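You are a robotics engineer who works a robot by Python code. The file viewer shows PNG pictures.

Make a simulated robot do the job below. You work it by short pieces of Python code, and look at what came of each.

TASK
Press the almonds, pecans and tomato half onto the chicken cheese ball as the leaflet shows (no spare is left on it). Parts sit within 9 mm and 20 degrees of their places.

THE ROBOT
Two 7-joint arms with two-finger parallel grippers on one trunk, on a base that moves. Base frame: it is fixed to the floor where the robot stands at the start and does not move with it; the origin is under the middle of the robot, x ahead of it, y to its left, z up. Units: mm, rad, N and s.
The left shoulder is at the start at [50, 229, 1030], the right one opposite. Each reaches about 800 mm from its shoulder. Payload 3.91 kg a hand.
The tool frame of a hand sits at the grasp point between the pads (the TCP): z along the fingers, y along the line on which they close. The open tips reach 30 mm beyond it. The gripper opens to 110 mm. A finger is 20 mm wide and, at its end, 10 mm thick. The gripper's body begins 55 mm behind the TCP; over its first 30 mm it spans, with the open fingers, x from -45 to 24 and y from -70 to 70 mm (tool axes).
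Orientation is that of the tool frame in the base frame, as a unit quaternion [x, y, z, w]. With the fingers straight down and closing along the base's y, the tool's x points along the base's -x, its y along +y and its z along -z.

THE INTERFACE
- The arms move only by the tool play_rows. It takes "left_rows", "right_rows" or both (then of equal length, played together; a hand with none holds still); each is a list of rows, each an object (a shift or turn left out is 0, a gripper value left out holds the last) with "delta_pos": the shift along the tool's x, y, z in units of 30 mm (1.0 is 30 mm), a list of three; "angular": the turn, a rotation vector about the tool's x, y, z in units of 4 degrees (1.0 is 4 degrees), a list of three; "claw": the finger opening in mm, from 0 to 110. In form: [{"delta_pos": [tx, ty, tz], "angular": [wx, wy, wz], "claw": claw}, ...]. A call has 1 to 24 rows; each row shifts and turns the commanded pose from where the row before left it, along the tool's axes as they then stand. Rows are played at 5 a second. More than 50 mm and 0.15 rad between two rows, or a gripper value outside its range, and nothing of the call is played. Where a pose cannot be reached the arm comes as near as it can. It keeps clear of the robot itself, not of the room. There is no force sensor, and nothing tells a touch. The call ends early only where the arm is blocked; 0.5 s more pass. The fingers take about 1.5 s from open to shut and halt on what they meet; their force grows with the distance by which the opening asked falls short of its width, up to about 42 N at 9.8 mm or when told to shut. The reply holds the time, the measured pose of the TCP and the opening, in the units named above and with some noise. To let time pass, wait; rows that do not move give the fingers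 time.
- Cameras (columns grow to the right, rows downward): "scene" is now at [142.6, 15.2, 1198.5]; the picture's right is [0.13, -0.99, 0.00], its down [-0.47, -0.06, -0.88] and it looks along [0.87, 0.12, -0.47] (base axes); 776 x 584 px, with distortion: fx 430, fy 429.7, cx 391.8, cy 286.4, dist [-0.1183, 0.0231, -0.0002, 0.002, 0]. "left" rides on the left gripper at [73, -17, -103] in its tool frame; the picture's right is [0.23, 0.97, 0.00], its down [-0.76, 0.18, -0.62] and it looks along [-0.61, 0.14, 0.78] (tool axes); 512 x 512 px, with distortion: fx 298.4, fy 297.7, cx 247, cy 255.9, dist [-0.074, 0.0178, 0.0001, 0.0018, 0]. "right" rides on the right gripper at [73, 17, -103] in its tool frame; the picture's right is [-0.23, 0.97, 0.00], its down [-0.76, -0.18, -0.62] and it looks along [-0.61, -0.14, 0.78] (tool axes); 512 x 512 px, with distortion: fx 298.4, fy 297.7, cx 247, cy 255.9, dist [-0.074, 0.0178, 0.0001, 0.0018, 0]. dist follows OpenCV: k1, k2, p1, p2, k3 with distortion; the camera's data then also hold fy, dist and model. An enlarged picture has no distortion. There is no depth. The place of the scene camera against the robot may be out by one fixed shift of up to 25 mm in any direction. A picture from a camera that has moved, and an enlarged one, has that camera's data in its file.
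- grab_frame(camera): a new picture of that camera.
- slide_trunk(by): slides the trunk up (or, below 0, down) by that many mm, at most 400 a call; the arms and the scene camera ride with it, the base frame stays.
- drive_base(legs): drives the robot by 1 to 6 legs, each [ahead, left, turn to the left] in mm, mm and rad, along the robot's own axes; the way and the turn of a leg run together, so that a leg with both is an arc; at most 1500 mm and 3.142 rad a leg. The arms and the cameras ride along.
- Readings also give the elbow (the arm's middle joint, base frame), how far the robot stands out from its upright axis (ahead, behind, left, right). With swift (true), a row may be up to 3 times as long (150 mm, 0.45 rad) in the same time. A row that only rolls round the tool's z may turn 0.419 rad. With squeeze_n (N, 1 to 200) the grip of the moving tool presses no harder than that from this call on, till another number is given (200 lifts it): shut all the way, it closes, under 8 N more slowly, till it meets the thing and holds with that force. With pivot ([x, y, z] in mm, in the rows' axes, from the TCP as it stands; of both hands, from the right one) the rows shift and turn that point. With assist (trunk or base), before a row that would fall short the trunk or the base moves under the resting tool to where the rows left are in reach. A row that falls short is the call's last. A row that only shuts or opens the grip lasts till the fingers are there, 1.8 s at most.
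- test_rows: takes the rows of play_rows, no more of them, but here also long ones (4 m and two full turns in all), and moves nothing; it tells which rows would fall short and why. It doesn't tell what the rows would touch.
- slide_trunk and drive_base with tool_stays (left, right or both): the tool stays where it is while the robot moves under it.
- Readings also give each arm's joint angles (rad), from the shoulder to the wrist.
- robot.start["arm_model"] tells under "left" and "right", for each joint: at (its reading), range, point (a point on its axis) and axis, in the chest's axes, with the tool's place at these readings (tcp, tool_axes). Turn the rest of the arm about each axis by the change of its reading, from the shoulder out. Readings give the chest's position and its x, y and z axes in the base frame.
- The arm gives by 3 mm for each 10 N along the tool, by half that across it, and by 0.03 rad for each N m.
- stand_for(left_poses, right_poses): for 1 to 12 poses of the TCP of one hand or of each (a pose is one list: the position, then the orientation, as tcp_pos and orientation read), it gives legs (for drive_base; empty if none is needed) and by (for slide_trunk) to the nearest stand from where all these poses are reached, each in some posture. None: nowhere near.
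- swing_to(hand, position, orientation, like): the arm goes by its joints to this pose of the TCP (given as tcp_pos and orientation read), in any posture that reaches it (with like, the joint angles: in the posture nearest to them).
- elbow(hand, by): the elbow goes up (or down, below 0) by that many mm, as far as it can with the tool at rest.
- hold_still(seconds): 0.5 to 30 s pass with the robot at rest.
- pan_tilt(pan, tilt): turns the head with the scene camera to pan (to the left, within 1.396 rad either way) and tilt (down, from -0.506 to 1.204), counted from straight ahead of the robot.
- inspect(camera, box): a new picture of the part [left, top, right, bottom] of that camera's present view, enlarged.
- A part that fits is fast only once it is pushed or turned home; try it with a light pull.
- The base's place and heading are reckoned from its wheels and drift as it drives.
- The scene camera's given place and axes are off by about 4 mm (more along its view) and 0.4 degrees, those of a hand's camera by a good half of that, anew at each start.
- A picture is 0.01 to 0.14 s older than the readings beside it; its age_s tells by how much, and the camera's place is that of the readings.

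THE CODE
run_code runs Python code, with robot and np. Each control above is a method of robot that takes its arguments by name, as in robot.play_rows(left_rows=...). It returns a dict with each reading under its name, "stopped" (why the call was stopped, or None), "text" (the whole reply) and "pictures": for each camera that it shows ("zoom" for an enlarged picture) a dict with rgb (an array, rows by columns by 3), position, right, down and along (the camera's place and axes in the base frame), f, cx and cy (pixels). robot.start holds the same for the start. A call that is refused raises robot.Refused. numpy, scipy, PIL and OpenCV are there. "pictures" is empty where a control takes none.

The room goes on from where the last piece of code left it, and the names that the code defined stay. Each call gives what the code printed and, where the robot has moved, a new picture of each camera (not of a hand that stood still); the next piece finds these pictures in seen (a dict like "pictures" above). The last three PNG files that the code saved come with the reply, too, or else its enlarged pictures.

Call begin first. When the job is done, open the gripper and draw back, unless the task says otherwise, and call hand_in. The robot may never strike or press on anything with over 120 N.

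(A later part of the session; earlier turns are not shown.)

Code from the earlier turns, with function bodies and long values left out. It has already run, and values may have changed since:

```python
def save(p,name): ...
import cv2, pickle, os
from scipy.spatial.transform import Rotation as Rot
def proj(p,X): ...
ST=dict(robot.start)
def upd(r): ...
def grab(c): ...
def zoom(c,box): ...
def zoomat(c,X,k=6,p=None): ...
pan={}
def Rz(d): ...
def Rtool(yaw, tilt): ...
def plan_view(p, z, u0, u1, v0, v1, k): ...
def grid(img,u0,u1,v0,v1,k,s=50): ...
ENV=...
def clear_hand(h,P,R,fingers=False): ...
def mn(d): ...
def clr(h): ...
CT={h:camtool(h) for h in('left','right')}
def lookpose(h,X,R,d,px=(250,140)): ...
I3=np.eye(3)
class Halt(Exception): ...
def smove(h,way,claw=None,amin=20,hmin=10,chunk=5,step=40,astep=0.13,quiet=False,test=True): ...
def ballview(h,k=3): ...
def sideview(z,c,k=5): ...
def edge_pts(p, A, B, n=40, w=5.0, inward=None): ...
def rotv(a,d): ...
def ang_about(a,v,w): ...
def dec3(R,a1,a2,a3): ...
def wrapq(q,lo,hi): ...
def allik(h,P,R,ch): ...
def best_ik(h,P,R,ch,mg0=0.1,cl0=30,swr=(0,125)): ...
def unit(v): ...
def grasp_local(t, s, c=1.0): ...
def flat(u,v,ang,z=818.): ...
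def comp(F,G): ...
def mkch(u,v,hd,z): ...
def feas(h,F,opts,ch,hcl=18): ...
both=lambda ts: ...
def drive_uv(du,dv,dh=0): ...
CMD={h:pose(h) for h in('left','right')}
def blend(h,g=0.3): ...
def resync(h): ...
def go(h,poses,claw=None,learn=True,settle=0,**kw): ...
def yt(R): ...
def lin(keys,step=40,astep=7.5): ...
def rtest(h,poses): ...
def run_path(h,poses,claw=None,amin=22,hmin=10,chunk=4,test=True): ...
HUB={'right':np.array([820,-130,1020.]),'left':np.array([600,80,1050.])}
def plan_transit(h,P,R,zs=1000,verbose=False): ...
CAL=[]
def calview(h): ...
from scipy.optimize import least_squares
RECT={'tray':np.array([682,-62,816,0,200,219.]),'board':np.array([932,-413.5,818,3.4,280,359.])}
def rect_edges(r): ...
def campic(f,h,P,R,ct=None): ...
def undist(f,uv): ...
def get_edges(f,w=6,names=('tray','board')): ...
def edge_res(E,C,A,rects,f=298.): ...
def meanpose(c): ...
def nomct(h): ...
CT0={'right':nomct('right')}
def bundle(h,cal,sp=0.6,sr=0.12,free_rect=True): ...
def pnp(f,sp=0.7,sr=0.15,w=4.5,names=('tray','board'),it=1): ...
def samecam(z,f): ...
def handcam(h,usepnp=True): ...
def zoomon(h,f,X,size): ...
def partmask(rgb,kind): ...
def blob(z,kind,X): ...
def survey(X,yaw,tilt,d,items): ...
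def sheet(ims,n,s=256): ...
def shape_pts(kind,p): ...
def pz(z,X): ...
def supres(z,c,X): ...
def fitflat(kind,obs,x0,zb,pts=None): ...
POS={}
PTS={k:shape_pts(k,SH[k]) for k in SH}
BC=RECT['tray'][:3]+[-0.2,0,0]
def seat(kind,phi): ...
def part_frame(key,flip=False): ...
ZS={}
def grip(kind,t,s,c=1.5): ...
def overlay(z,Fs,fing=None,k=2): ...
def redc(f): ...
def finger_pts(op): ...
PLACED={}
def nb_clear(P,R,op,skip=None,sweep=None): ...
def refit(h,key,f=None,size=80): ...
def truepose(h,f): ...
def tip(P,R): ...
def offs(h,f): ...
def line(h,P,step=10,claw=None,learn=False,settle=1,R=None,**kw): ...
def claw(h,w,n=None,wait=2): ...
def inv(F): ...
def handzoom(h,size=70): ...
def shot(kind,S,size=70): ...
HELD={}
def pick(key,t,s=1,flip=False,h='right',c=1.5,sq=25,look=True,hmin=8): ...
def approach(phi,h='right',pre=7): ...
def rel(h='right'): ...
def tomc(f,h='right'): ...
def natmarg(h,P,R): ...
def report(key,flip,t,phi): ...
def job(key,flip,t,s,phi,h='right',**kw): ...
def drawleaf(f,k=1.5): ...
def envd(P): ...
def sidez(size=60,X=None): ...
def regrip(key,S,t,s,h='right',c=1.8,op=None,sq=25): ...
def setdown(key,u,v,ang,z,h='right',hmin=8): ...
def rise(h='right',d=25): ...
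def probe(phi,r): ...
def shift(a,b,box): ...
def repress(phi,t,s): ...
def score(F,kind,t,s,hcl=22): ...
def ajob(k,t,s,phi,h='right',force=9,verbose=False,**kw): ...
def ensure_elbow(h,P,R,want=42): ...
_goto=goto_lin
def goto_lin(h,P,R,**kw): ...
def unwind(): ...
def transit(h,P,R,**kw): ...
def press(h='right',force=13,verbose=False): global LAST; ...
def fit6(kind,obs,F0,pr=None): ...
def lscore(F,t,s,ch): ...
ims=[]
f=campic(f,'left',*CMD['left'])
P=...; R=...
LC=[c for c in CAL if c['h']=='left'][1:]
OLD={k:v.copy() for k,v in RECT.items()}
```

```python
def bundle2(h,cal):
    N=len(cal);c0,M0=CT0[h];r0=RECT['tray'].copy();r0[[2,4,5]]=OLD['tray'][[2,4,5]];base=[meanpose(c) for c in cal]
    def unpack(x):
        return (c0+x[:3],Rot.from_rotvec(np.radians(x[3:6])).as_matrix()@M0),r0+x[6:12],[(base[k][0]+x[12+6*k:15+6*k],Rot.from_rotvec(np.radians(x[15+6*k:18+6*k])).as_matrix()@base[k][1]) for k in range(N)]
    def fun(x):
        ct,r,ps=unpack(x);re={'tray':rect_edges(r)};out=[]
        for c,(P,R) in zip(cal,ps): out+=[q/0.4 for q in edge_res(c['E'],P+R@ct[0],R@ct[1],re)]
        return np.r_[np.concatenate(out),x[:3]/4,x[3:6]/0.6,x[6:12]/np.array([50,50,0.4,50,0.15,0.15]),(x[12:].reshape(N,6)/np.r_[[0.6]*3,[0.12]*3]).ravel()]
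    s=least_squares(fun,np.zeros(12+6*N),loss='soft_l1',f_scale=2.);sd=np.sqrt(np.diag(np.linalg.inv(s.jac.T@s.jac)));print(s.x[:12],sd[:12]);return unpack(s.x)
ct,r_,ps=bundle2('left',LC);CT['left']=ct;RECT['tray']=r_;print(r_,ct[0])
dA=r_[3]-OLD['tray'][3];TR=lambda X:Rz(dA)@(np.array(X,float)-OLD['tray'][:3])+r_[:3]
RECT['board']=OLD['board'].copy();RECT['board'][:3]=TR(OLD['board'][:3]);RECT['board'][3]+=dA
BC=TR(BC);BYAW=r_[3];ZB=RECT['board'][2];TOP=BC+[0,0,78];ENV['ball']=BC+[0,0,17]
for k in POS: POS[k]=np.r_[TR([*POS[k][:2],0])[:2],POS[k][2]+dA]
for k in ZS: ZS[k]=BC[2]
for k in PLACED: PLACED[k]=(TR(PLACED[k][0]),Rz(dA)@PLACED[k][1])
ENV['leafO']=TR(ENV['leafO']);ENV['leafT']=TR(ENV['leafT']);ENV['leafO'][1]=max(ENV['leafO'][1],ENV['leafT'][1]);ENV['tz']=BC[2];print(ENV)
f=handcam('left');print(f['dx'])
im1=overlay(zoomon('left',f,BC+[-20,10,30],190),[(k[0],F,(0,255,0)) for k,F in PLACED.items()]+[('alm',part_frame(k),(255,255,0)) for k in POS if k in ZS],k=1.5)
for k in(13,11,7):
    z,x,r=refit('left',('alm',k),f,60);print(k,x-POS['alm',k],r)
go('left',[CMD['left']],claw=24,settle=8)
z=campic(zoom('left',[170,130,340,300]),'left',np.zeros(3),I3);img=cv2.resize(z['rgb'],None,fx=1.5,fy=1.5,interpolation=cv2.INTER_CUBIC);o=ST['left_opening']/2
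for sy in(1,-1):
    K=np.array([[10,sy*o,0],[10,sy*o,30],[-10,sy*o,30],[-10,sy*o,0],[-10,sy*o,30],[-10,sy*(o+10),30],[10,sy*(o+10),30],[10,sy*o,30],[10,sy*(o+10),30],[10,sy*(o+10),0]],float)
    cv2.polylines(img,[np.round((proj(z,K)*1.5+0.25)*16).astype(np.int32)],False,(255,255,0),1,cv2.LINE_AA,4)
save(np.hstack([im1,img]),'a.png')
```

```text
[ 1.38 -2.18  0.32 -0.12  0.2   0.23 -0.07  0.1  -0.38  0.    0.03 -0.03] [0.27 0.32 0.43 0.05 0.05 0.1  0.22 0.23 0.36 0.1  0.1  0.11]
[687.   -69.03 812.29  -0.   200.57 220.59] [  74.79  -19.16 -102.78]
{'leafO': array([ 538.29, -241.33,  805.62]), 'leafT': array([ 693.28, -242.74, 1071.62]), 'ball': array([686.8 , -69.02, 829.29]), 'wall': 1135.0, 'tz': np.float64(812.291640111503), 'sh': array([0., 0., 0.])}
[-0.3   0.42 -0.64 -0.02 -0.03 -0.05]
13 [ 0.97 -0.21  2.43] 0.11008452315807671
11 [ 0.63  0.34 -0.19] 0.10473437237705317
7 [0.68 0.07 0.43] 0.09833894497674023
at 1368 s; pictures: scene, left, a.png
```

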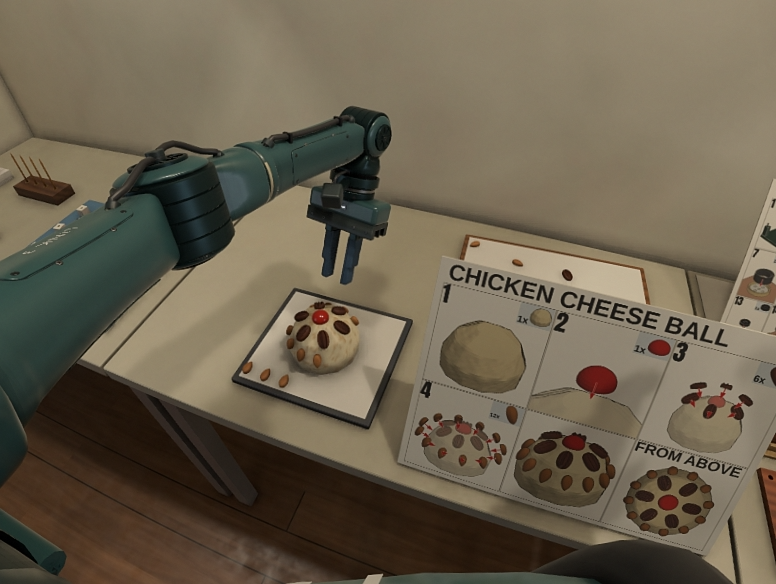

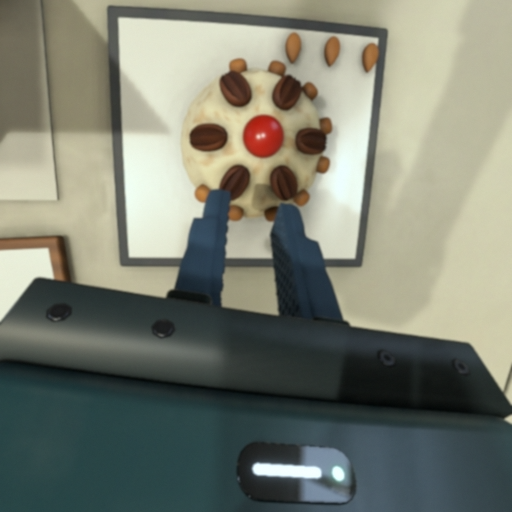

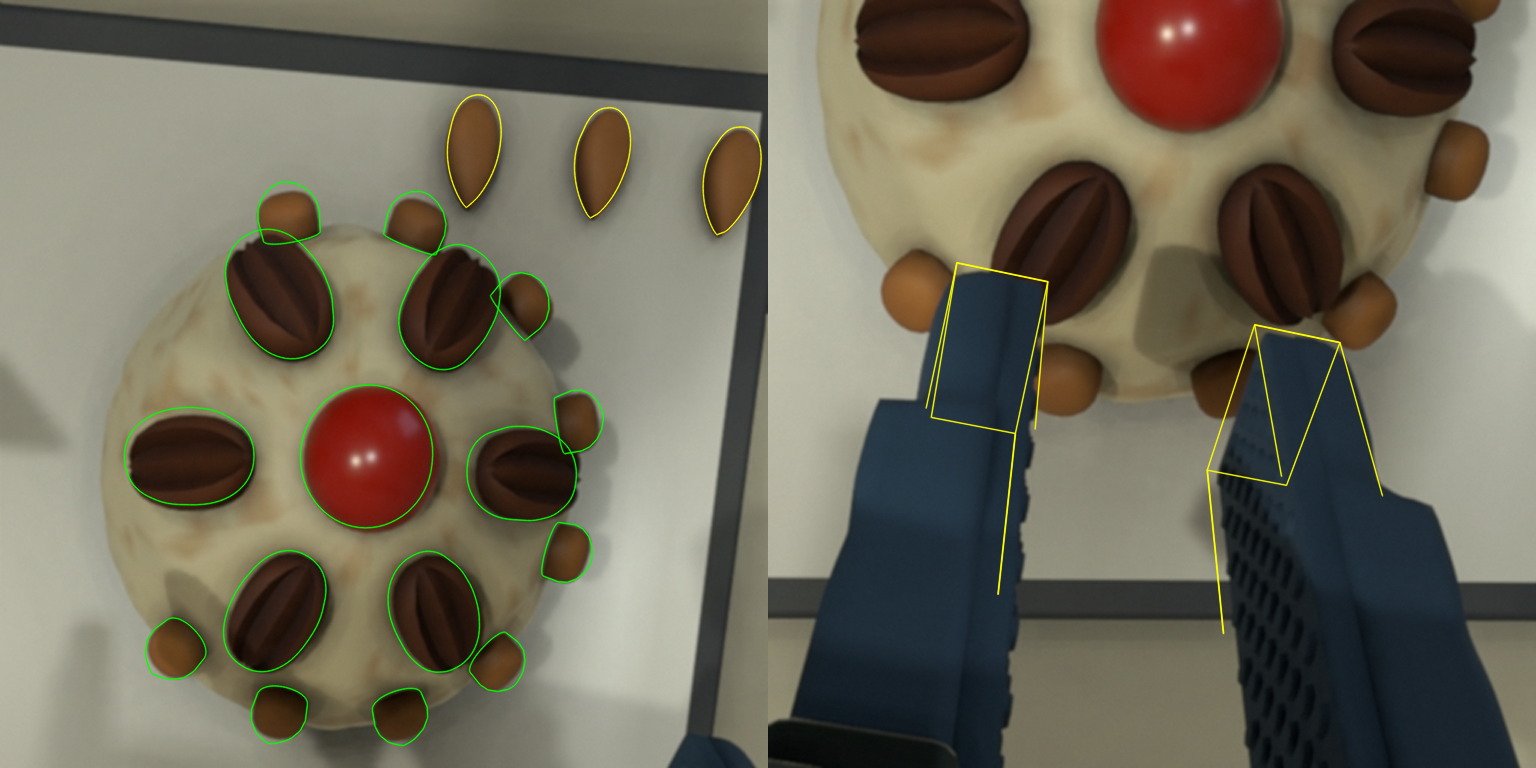

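```python
for k in(13,11,7):
    z,x,r=refit('left',('alm',k),f,60)
    if r<0.3: POS['alm',k]=x
CT['left']=(CT['left'][0]+[0,-0.4,0],CT['left'][1]);up=np.array([0,0,1.]);ENV['leafO'][1]=-242.
for ph in(-75,-105,-135):
    S=seat('alm',ph);P,R=comp(S,grip('alm',56,-1,1.4));n=S[1][:,2];inw=-Rz(ph)[:,0]
    print(ph,[mn(clear_hand('left',P+d,R))[1] for d in(n*7+up*75+inw*40,n*7+up*75,n*7+up*40,n*7,0*n,n*11,n*11+up*40)],round(min(nb_clear(P+n*7+up*u_,R,12) for u_ in range(0,80,5)),1))
print(mn(clear_hand('left',*comp(part_frame(('alm',7)),grip('alm',56,-1,1.4)))),clear_hand('left',*comp(part_frame(('alm',7)),grip('alm',56,-1,1.4))))
HUB['left']=np.array([600,20,1020.])
i0=pick(('alm',7),56,-1,h='left',c=1.4,sq=22,look=False);save(i0,'a.png');print(ST['left_joint angles'])
```

```text
-75 [69.9, 31.2, 33.4, 24.4, 30.1, 21.3, 30.1] 10.3
-105 [69.8, 31.2, 32.4, 28.1, 33.0, 25.5, 28.6] 13.2
-135 [75.3, 52.0, 48.8, 46.6, 51.1, 44.0, 46.6] 10.1
('table', 36.5) {'leaf': 218.23749630896546, 'gus': 291.18785085818695, 'mill': 759.2683033683584, 'wall': 568.220884279988, 'table': 36.49583320668785, 'ball': 93.21592961495239}
picked ('alm', 7) err [-0.11  0.54  0.24] open 11.5 11.5 nb 7.1 dG [-0.2   0.    0.09] ('arm', ('table', 144.0), 'hand', ('table', 63.8))
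[0.616, 1.375, -1.649, 1.906, -0.766, -0.661, 2.208]
at 1381 s; pictures: scene, left, a.png
```

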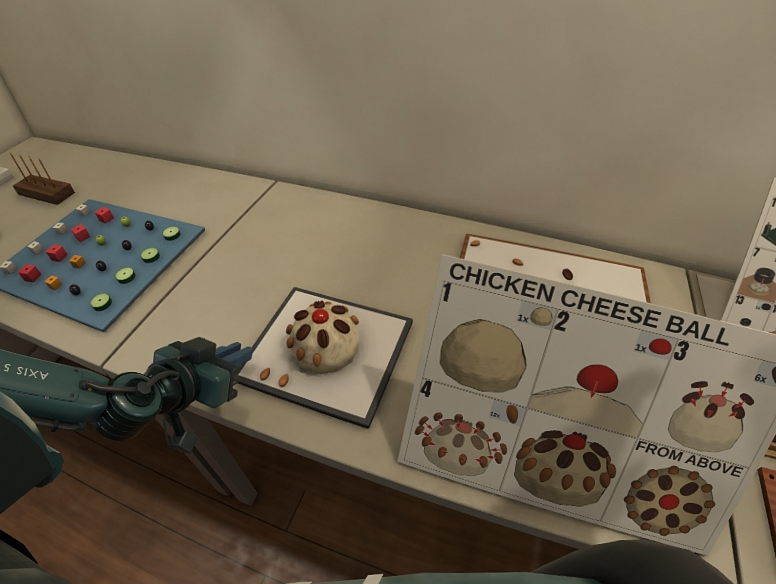

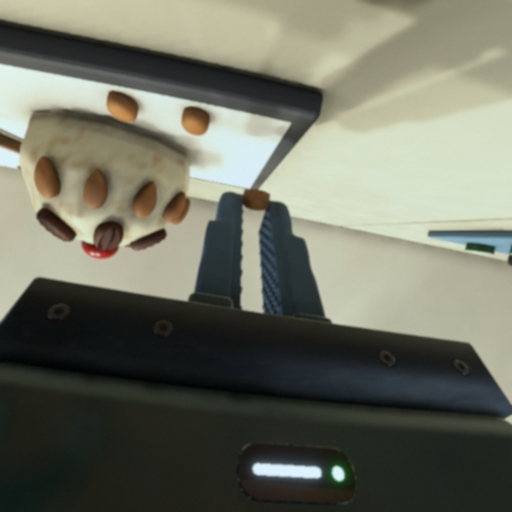

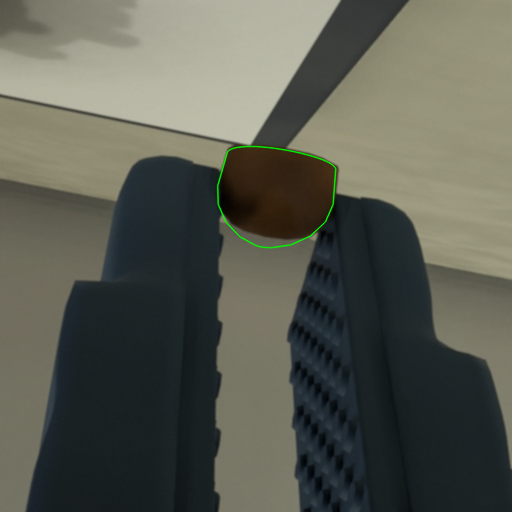

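```python
def approach_t(phi,h='left'):
    Hd=HELD[h];S=seat('alm',phi);P,R=comp(S,Hd['G']);n=S[1][:,2];inw=-Rz(phi)[:,0];Hd['rel']=16
    room=nb_clear(P,R,16,None,n*12);print('room',round(room,1))
    if room<2.8: raise Halt(f'room {room}')
    transit(h,P+n*7+up*85+inw*50,R,zs=1010);_goto(h,P+n*7+up*70,R,step=12,hmin=18,amin=18);_goto(h,P+n*7+up*12,R,step=10,hmin=18,amin=18)
    line(h,P+n*7,4,learn=True,settle=2);f=handcam(h);Hd.update(S=S,P=P,R=R,n=n,o=offs(h,f),phi=phi,inw=inw);print(Hd['o'],clr(h));return f
def press_t(h='left',force=9):
    Hd=HELD[h];P,R,n,o,S=[Hd[k] for k in('P','R','n','o','S')];kind='alm';zt=R[:,2]
    cv=0.3*(n@zt)*zt+0.15*(n-(n@zt)*zt);cn=cv@n
    line(h,P+o+n*4.5,2.5,settle=2);e,f=rel(h);o=o-S[1]@((e-[0,0,4.5])*[0.7,0.7,0.5]);Hd['o']=o
    d=4.5;log=[];hist=[];need=force*cn
    while True:
        d-=0.8 if d<3.1 else 1.5;line(h,P+o+n*d,2,settle=2);e,f=rel(h);log.append((round(d,1),*[float(x) for x in np.round(e,1)]));hist.append(e[2])
        if len(hist)>=3 and e[2]<2.0 and hist[-3]-e[2]<0.5 and e[2]-d>need-0.4: break
        if d<-5.5: raise Halt(f'no contact {log}')
    dc=e[2];extra=max(0.0,need-(dc-d))
    line(h,P+o+n*d-cv/cn*extra,1.2,settle=5);e2,f=rel(h)
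    if e[2]-e2[2]>0.6: raise Halt(f'still sinking {log} {e2}')
    im1=overlay(zoomon(h,f,S[0],70),[(kind,S,(0,255,0))],k=1)
    claw(h,16,wait=2);e3,f=rel(h)
    line(h,P+o+n*(dc+4),2,settle=0);line(h,P+o+n*(dc+10.5),3,settle=1);line(h,P+o+n*(dc+10.5)+up*14,4,settle=1)
    f=handcam(h);z=zoomon(h,f,S[0],70);im2=overlay(z,[(kind,S,(0,255,0))],k=1)
    m=partmask(z['rgb'],kind);u=proj(z,(S[0]+n*5))[0].astype(int);stay=float(m[u[1]-12:u[1]+12,u[0]-12:u[0]+12].mean())
    print('pressed',Hd['phi'],'contact',e.round(1),'over',round(dc-d+extra,1),'released',e3.round(1),'stay',round(stay,2),clr(h));print(log)
    PLACED[(kind,Hd['phi'])]=(S[0]+S[1]@e2,S[1]);del HELD[h]
    _goto(h,P+n*9+up*70,R,step=12,hmin=15,amin=15);_goto(h,P+n*7+up*90+Hd['inw']*55,R,step=15,hmin=15,amin=15)
    global LAST;LAST=dict(stay=stay);return [im1,im2]
f=approach_t(-75)
sc=grab('scene');save(zoomat('scene',[690,-190,1000],k=2.2,p=sc),'a.png')
```

```text
room 4.9
[-0.28 -0.77  0.42] ('arm', ('leaf', 34.4), 'hand', ('leaf', 25.2))
at 1391 s; pictures: scene, left, a.png
```

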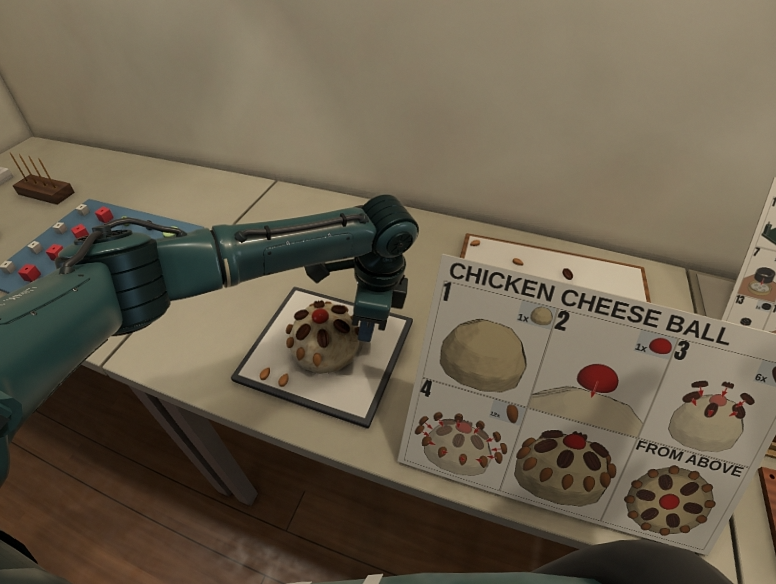

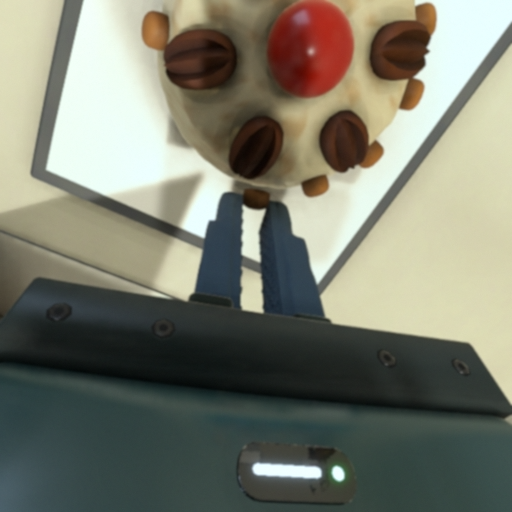

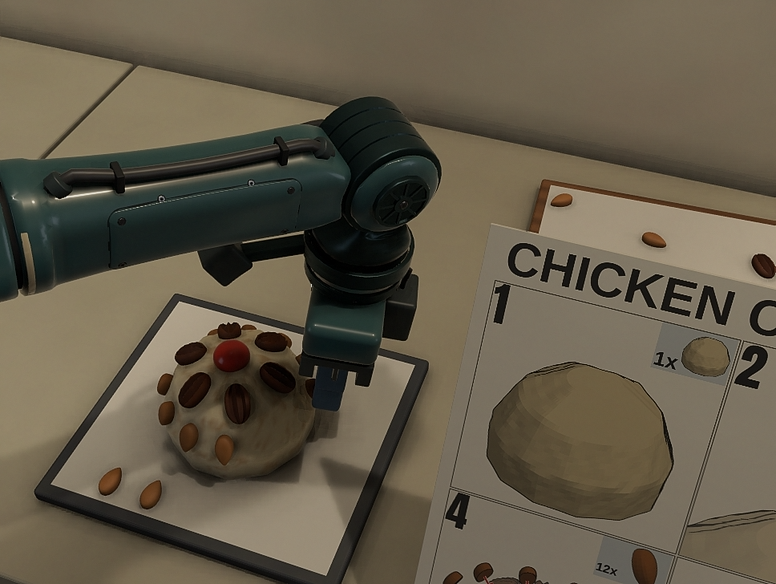

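```python
ims=press_t();save(sheet(ims,2,300),'a.png');assert LAST['stay']>0.8
ims.append(pick(('alm',11),56,-1,h='left',c=1.4,sq=22,look=False));approach_t(-105);ims+=press_t();save(sheet(ims,5,300),'a.png')
```

```text
pressed -75 contact [-0.5 -0.2  0.1] over 1.9 released [-0.6  0.2 -1.6] stay 1.0 ('arm', ('leaf', 29.1), 'hand', ('leaf', 22.5))
[(3.0, -1.1, 0.0, 3.3), (2.2, -0.8, 0.0, 2.4), (1.4, -0.4, 0.1, 1.3), (0.6, -0.4, 0.0, 1.2), (-0.2, -0.8, 0.0, 0.5), (-1.0, -0.8, -0.0, 0.3), (-1.8, -0.5, -0.2, 0.1)]
picked ('alm', 11) err [ 0.87 -0.02 -0.12] open 11.8 11.8 nb 6.5 dG [ 0.99  0.   -0.12] ('arm', ('table', 146.2), 'hand', ('table', 66.2))
room 4.6
[-0.23 -0.69  0.16] ('arm', ('leaf', 37.1), 'hand', ('leaf', 28.3))
pressed -105 contact [-0.3 -1.2 -0.2] over 1.8 released [-0.5 -0.8 -1.8] stay 1.0 ('arm', ('leaf', 36.5), 'hand', ('leaf', 28.8))
[(3.0, 0.9, -0.8, 2.8), (2.2, -0.0, -0.9, 3.2), (1.4, 0.2, -1.6, 1.5), (0.6, -0.4, -1.4, 0.2), (-0.2, -0.4, -1.3, 0.2), (-1.0, -0.3, -1.2, -0.2), (-1.8, -0.3, -1.2, -0.2)]
at 1442 s; pictures: scene, left, a.png
```

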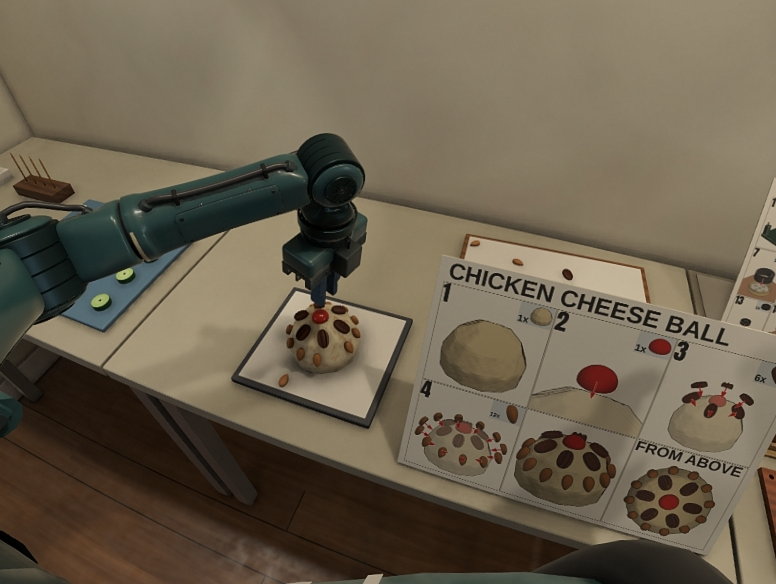

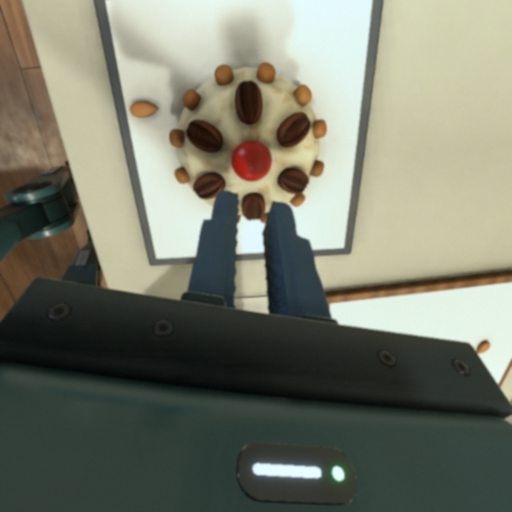

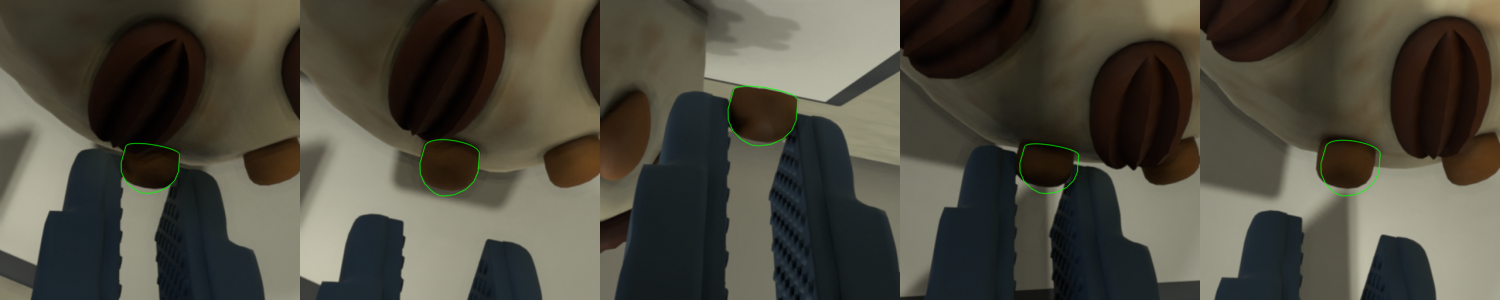

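```python
ims=[pick(('alm',13),56,-1,h='left',c=1.4,sq=22,look=False)];save(ims[0],'a.png')
best=max(np.arange(-137,-133,0.25),key=lambda ph:nb_clear(*comp(seat('alm',ph),HELD['left']['G']),16));print(best)
approach_t(float(best));ims+=press_t();save(sheet(ims,3,300),'a.png')
```

```text
picked ('alm', 13) err [ 0.95  0.69 -0.5 ] open 11.8 11.8 nb 12.6 dG [ 0.88  0.   -0.47] ('arm', ('table', 144.4), 'hand', ('table', 63.4))
-135.5
room 4.1
[-0.65  0.87  0.69] ('arm', ('leaf', 78.8), 'hand', ('leaf', 46.3))
pressed -135.5 contact [-0.   0.8 -0.8] over 1.8 released [-0.7  0.1 -1.9] stay 1.0 ('arm', ('leaf', 84.1), 'hand', ('leaf', 43.4))
[(3.0, -0.1, 0.1, 3.1), (2.2, -0.5, 0.4, 2.2), (1.4, -0.4, 0.4, 1.3), (0.6, -0.3, 0.3, 1.3), (-0.2, 0.2, 0.7, 0.0), (-1.0, 0.4, 1.0, -0.7), (-1.8, 0.0, 0.9, -1.1), (-2.6, -0.0, 0.8, -0.8)]
at 1481 s; pictures: scene, left, a.png
```

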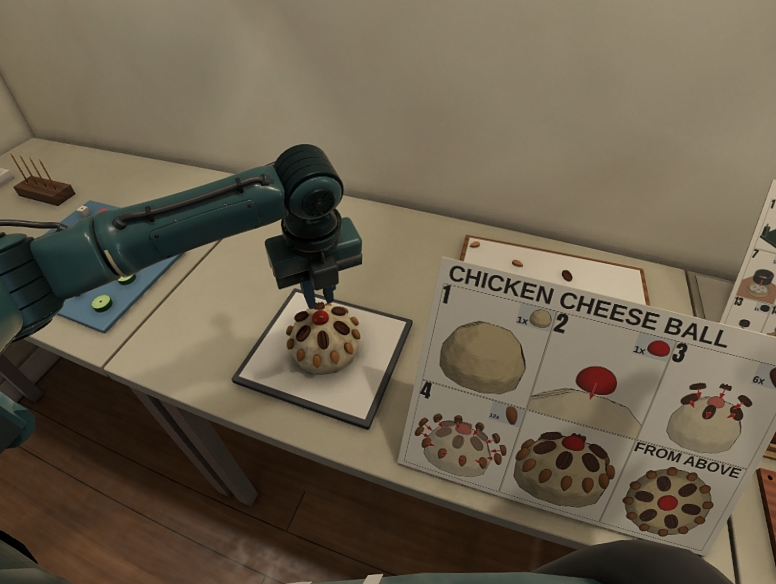

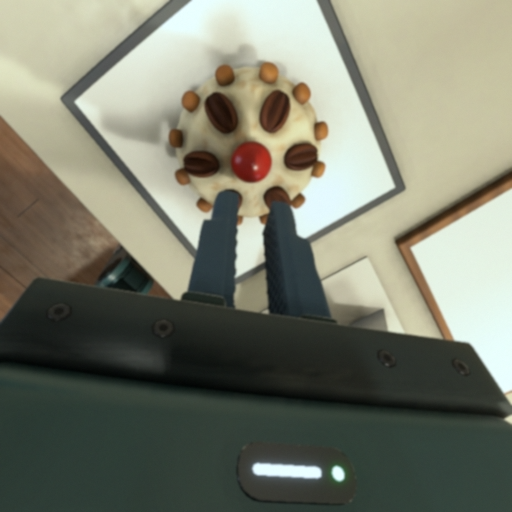

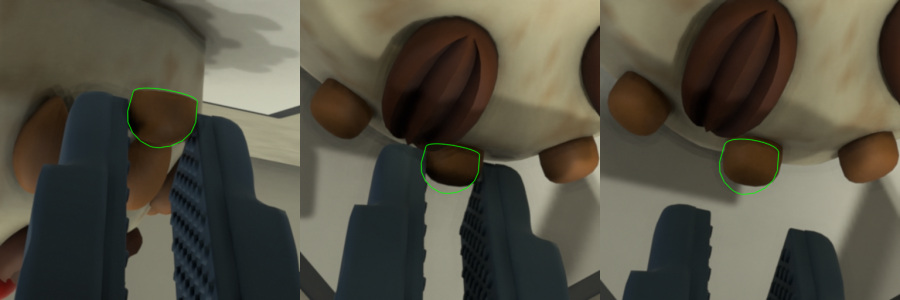

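```python
_goto('left',CMD['left'][0]+[0,30,70],CMD['left'][1],step=20);claw('left',110)
FV=[]
for yaw,tilt,d in [(-90,-18,300),(-150,5,270),(-90,30,270),(-30,35,270),(10,35,290),(100,-30,280),(-200,-5,290)]:
    R=Rtool(yaw,tilt);P=lookpose('left',BC+[0,0,45],R,d,px=(250,125))
    if min(clear_hand('left',P,R,True).values())<50: print('skip',yaw);continue
    try: transit('left',P,R,zs=1050);go('left',[CMD['left']],settle=1)
    except Halt as e: print('HALT',yaw,str(e)[:60]);continue
    f=handcam('left');zz=zoomon('left',f,BC+[0,0,45],150);parts={}
    for kind,phis in(('alm',range(-165,180,30)),('pec',range(-150,180,60)),('tom',[0])):
        for ph in phis:
            S=seat(kind,ph)
            if unit(f['position']-S[0])@S[1][:,2]>0.45: parts[kind,ph]=zoomon('left',f,S[0],60)
    FV.append((f,zz,parts))
SE={(kind,ph):seat(kind,ph) for kind,phis in(('alm',range(-165,180,30)),('pec',range(-150,180,60)),('tom',[0])) for ph in phis}
for k,S in SE.items():
    obs=[]
    for f,zz,parts in FV:
        if k in parts:
            z=parts[k];Xp=PTS[k[0]]@S[1].T+S[0];hull=cv2.convexHull(proj(z,Xp).astype(np.int32));m=np.zeros((512,512),np.uint8);cv2.fillConvexPoly(m,hull,1);m=cv2.dilate(m,np.ones((37,37),np.uint8))
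            a=z['rgb'].astype(float)+1;pm=((a[...,0]-a[...,1])/a[...,0]>(0.45 if k[0]=='tom' else 0.25))|((a[...,0]<40)&(k[0]=='pec'));pm=cv2.morphologyEx((pm&(m>0)).astype(np.uint8),cv2.MORPH_OPEN,np.ones((7,7),np.uint8))
            cs,_=cv2.findContours(pm,cv2.RETR_EXTERNAL,cv2.CHAIN_APPROX_NONE)
            if cs: obs.append((z,max(cs,key=cv2.contourArea)[:,0].astype(float)))
    if obs: F,x,r=fit6(k[0],obs,S,[10,10,30]);print(k,len(obs),'shift',x[:3].round(1),'turn',x[3:].round(0),round(r,2))
    else: print(k,'no view')
save(sheet([overlay(zz,[(k[0],S,(0,255,0)) for k,S in SE.items() if unit(f['position']-S[0])@S[1][:,2]>-0.05],k=1)[::-1,::-1] for f,zz,_ in FV[:6]],3,440),'a.png')
```

```text
('alm', -165) 2 shift [ 1.4 -0.7 -1.8] turn [-0.  3. -0.] 0.12
('alm', -135) 1 shift [-1.9 -1.1 -1.3] turn [-1.  4. -1.] 0.13
('alm', -105) 1 shift [ 2.   3.1 -4.9] turn [ 1.  2. -3.] 0.13
('alm', -75) no view
('alm', -45) no view
('alm', -15) no view
('alm', 15) 1 shift [-3.   1.6  2.2] turn [-1.  5.  2.] 0.17
('alm', 45) 2 shift [ 1.3 -1.3  0.7] turn [1. 3. 2.] 0.29
('alm', 75) 3 shift [ 0.4 -0.2  0.3] turn [-2.  4. -1.] 0.28
('alm', 105) 3 shift [1.2 0.  0.6] turn [-0.  4. -0.] 0.29
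('alm', 135) 3 shift [ 0.6 -1.4 -0. ] turn [-0.  8. -2.] 0.24
('alm', 165) 2 shift [ 0.2 -1.  -1. ] turn [ 1.  4. -0.] 0.1
('pec', -150) 6 shift [ 0.2 -0.9 -0.4] turn [ 1. -2. -2.] 1.42
('pec', -90) 5 shift [-0.2  1.4 -0.2] turn [ 6. -1.  1.] 1.44
('pec', -30) 4 shift [-0.6  0.7  0.4] turn [-9. -1. -0.] 0.96
('pec', 30) 5 shift [-0.1  1.   0.1] turn [1. 1. 3.] 0.65
('pec', 90) 6 shift [ 1.9 -0.4 -0. ] turn [ 2. -1.  1.] 0.75
('pec', 150) 7 shift [-0.1 -0.1 -0.4] turn [ 1. -2.  1.] 1.03
('tom', 0) 7 shift [0.5 1.2 0.7] turn [-5. -2.  5.] 0.37
at 1510 s; pictures: scene, left, a.png
```

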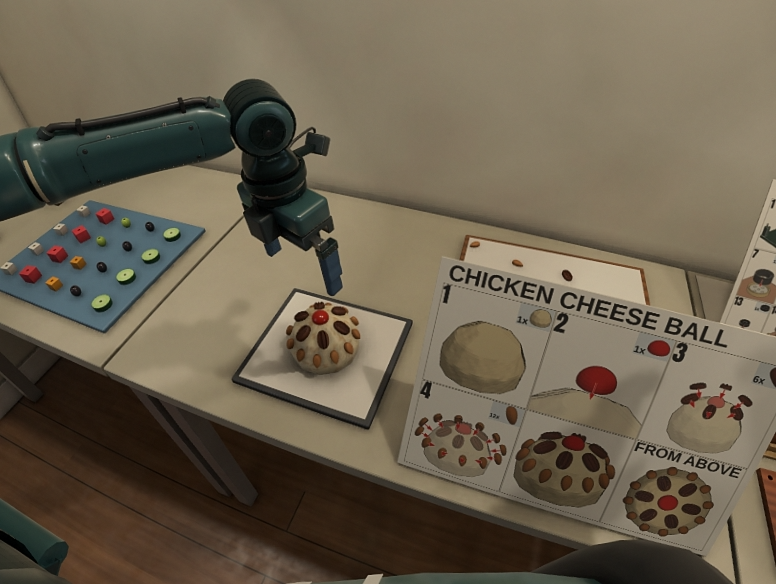

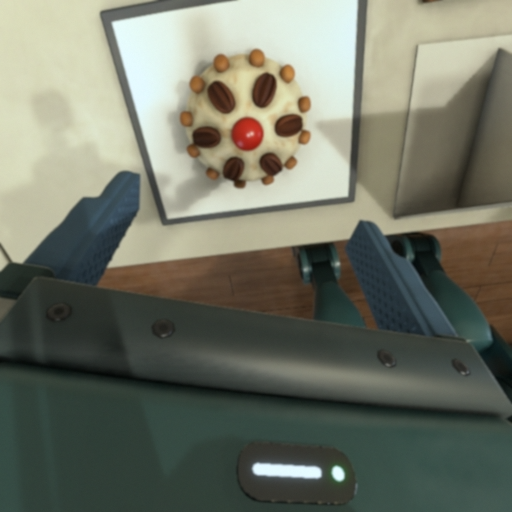

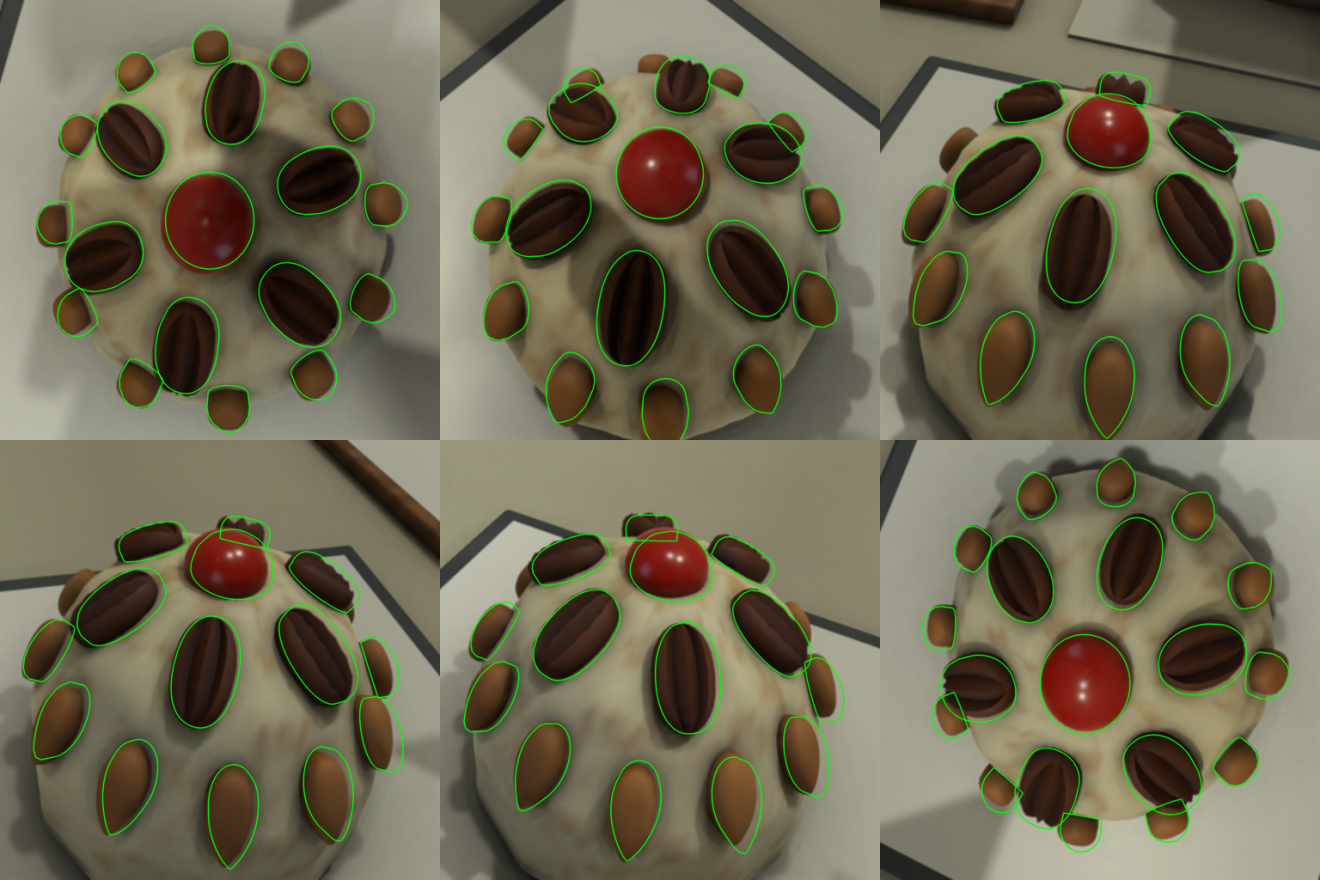

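```python
_goto('left',[560,60,1120],CMD['left'][1],step=30)
img=pan['5'][1].copy();V=np.array([(100,672),(175,757),(315,808),(492,817),(652,778),(752,705)],float)
def cam5(x,X):
    az,el,D,k,cx,cy,sh=x;d=np.array([np.cos(el)*np.cos(az),np.cos(el)*np.sin(az),np.sin(el)]);r=np.array([-np.sin(az),np.cos(az),0]);u=np.cross(d,r)
    Q=X-[0,0,44];s=k/(1-(Q@d)*D/1000);a,b=(Q@r)*s,-(Q@u)*s;return np.c_[cx+a+sh*b,cy+b]
VB=np.array([Rz(a)@[56.6,0,0] for a in(135,165,195,225,255,285)]);TP=PTS['tom']+[0,0,76]
def fun(x):
    t=cam5(x,TP);return np.r_[(cam5(x,VB)-V).ravel(),t[:,0].min()-357,t[:,0].max()-521,t[:,1].min()-177,t[:,1].max()-300,(x[6]+0.015)*300,(x[2]-1)*0.5]
s=least_squares(fun,[np.radians(213),0.55,1,6,435,450,0]);print(s.x,np.sqrt(np.mean(s.fun**2)))
loc={k:(Rz(-BYAW)@(S[0]-BC),Rz(-BYAW)@S[1]) for k,S in SE.items()};d=np.array([np.cos(s.x[1])*np.cos(s.x[0]),np.cos(s.x[1])*np.sin(s.x[0]),np.sin(s.x[1])])
img=np.clip(img*1.6,0,255).astype(np.uint8);img6=np.clip(pan['6'][1]*1.6,0,255).astype(np.uint8)
for k,S in loc.items():
    X=PTS[k[0]]@S[1].T+S[0]
    if S[1][:,2]@d>0: cv2.polylines(img,[cv2.convexHull(cam5(s.x,X).astype(np.int32))],True,(0,255,0),2)
    sc=303/59/(1-(X[:,2]-27)*s.x[2]/1000);cv2.polylines(img6,[cv2.convexHull(np.c_[434-X[:,1]*sc+0.015*X[:,0]*sc,522-X[:,0]*sc].astype(np.int32))],True,(0,255,0),2)
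save(cv2.resize(np.hstack([img[120:850],img6[120:850]]),None,fx=0.65,fy=0.65,interpolation=cv2.INTER_AREA),'a.png')
upd(robot.hold_still(seconds=20));sc_=grab('scene');save(zoomat('scene',BC+[0,0,40],k=5,p=sc_),'b.png');print(ST['left_opening'],ST['right_opening'])
```

```text
[  3.75   0.56  -0.15   5.99 437.53 418.09  -0.01] 1.82981123047936
109.9 110.1
at 1532 s; pictures: scene, left, a.png, b.png
```

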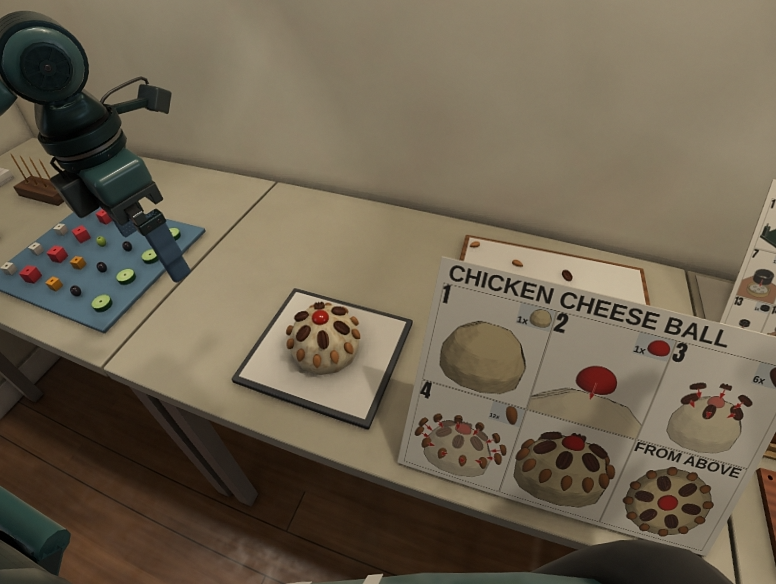

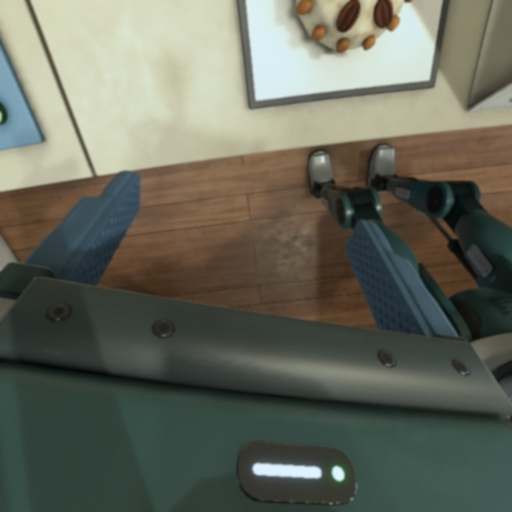

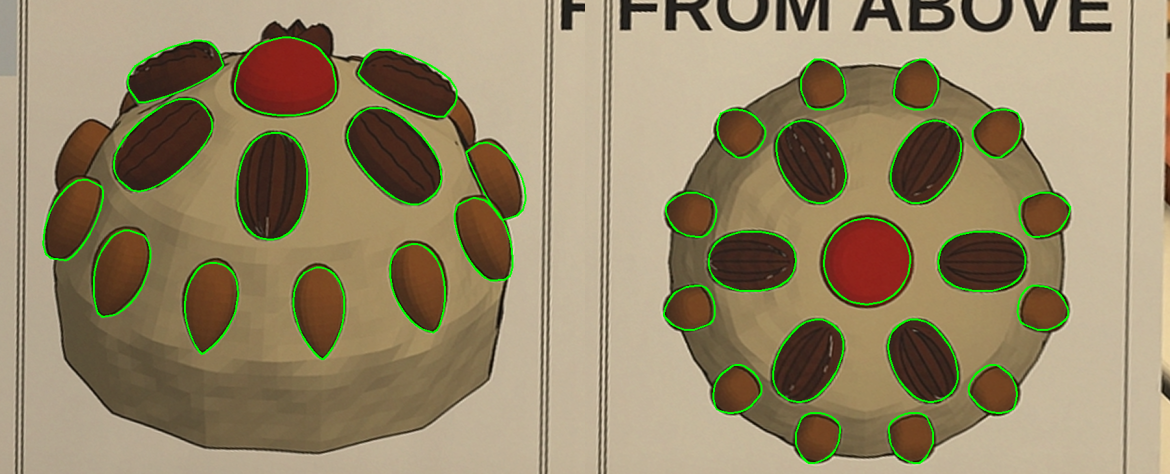

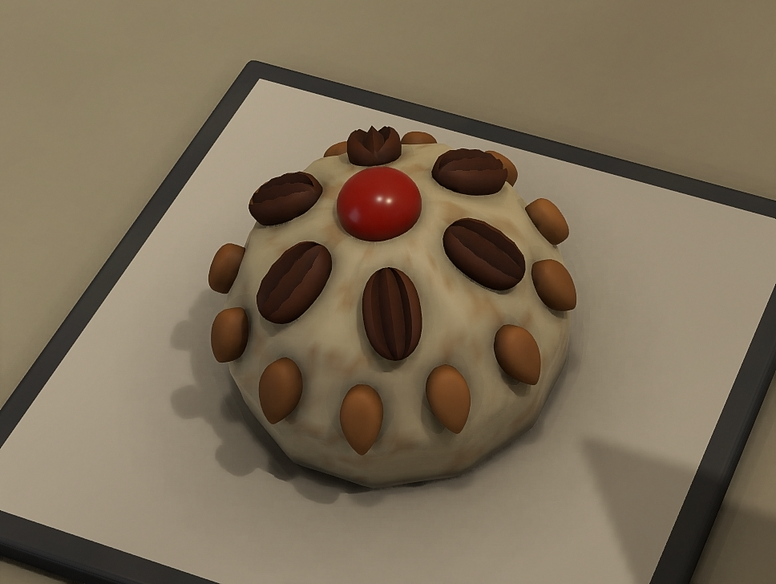

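Request:
hand_in()

```text
Handed in.
```

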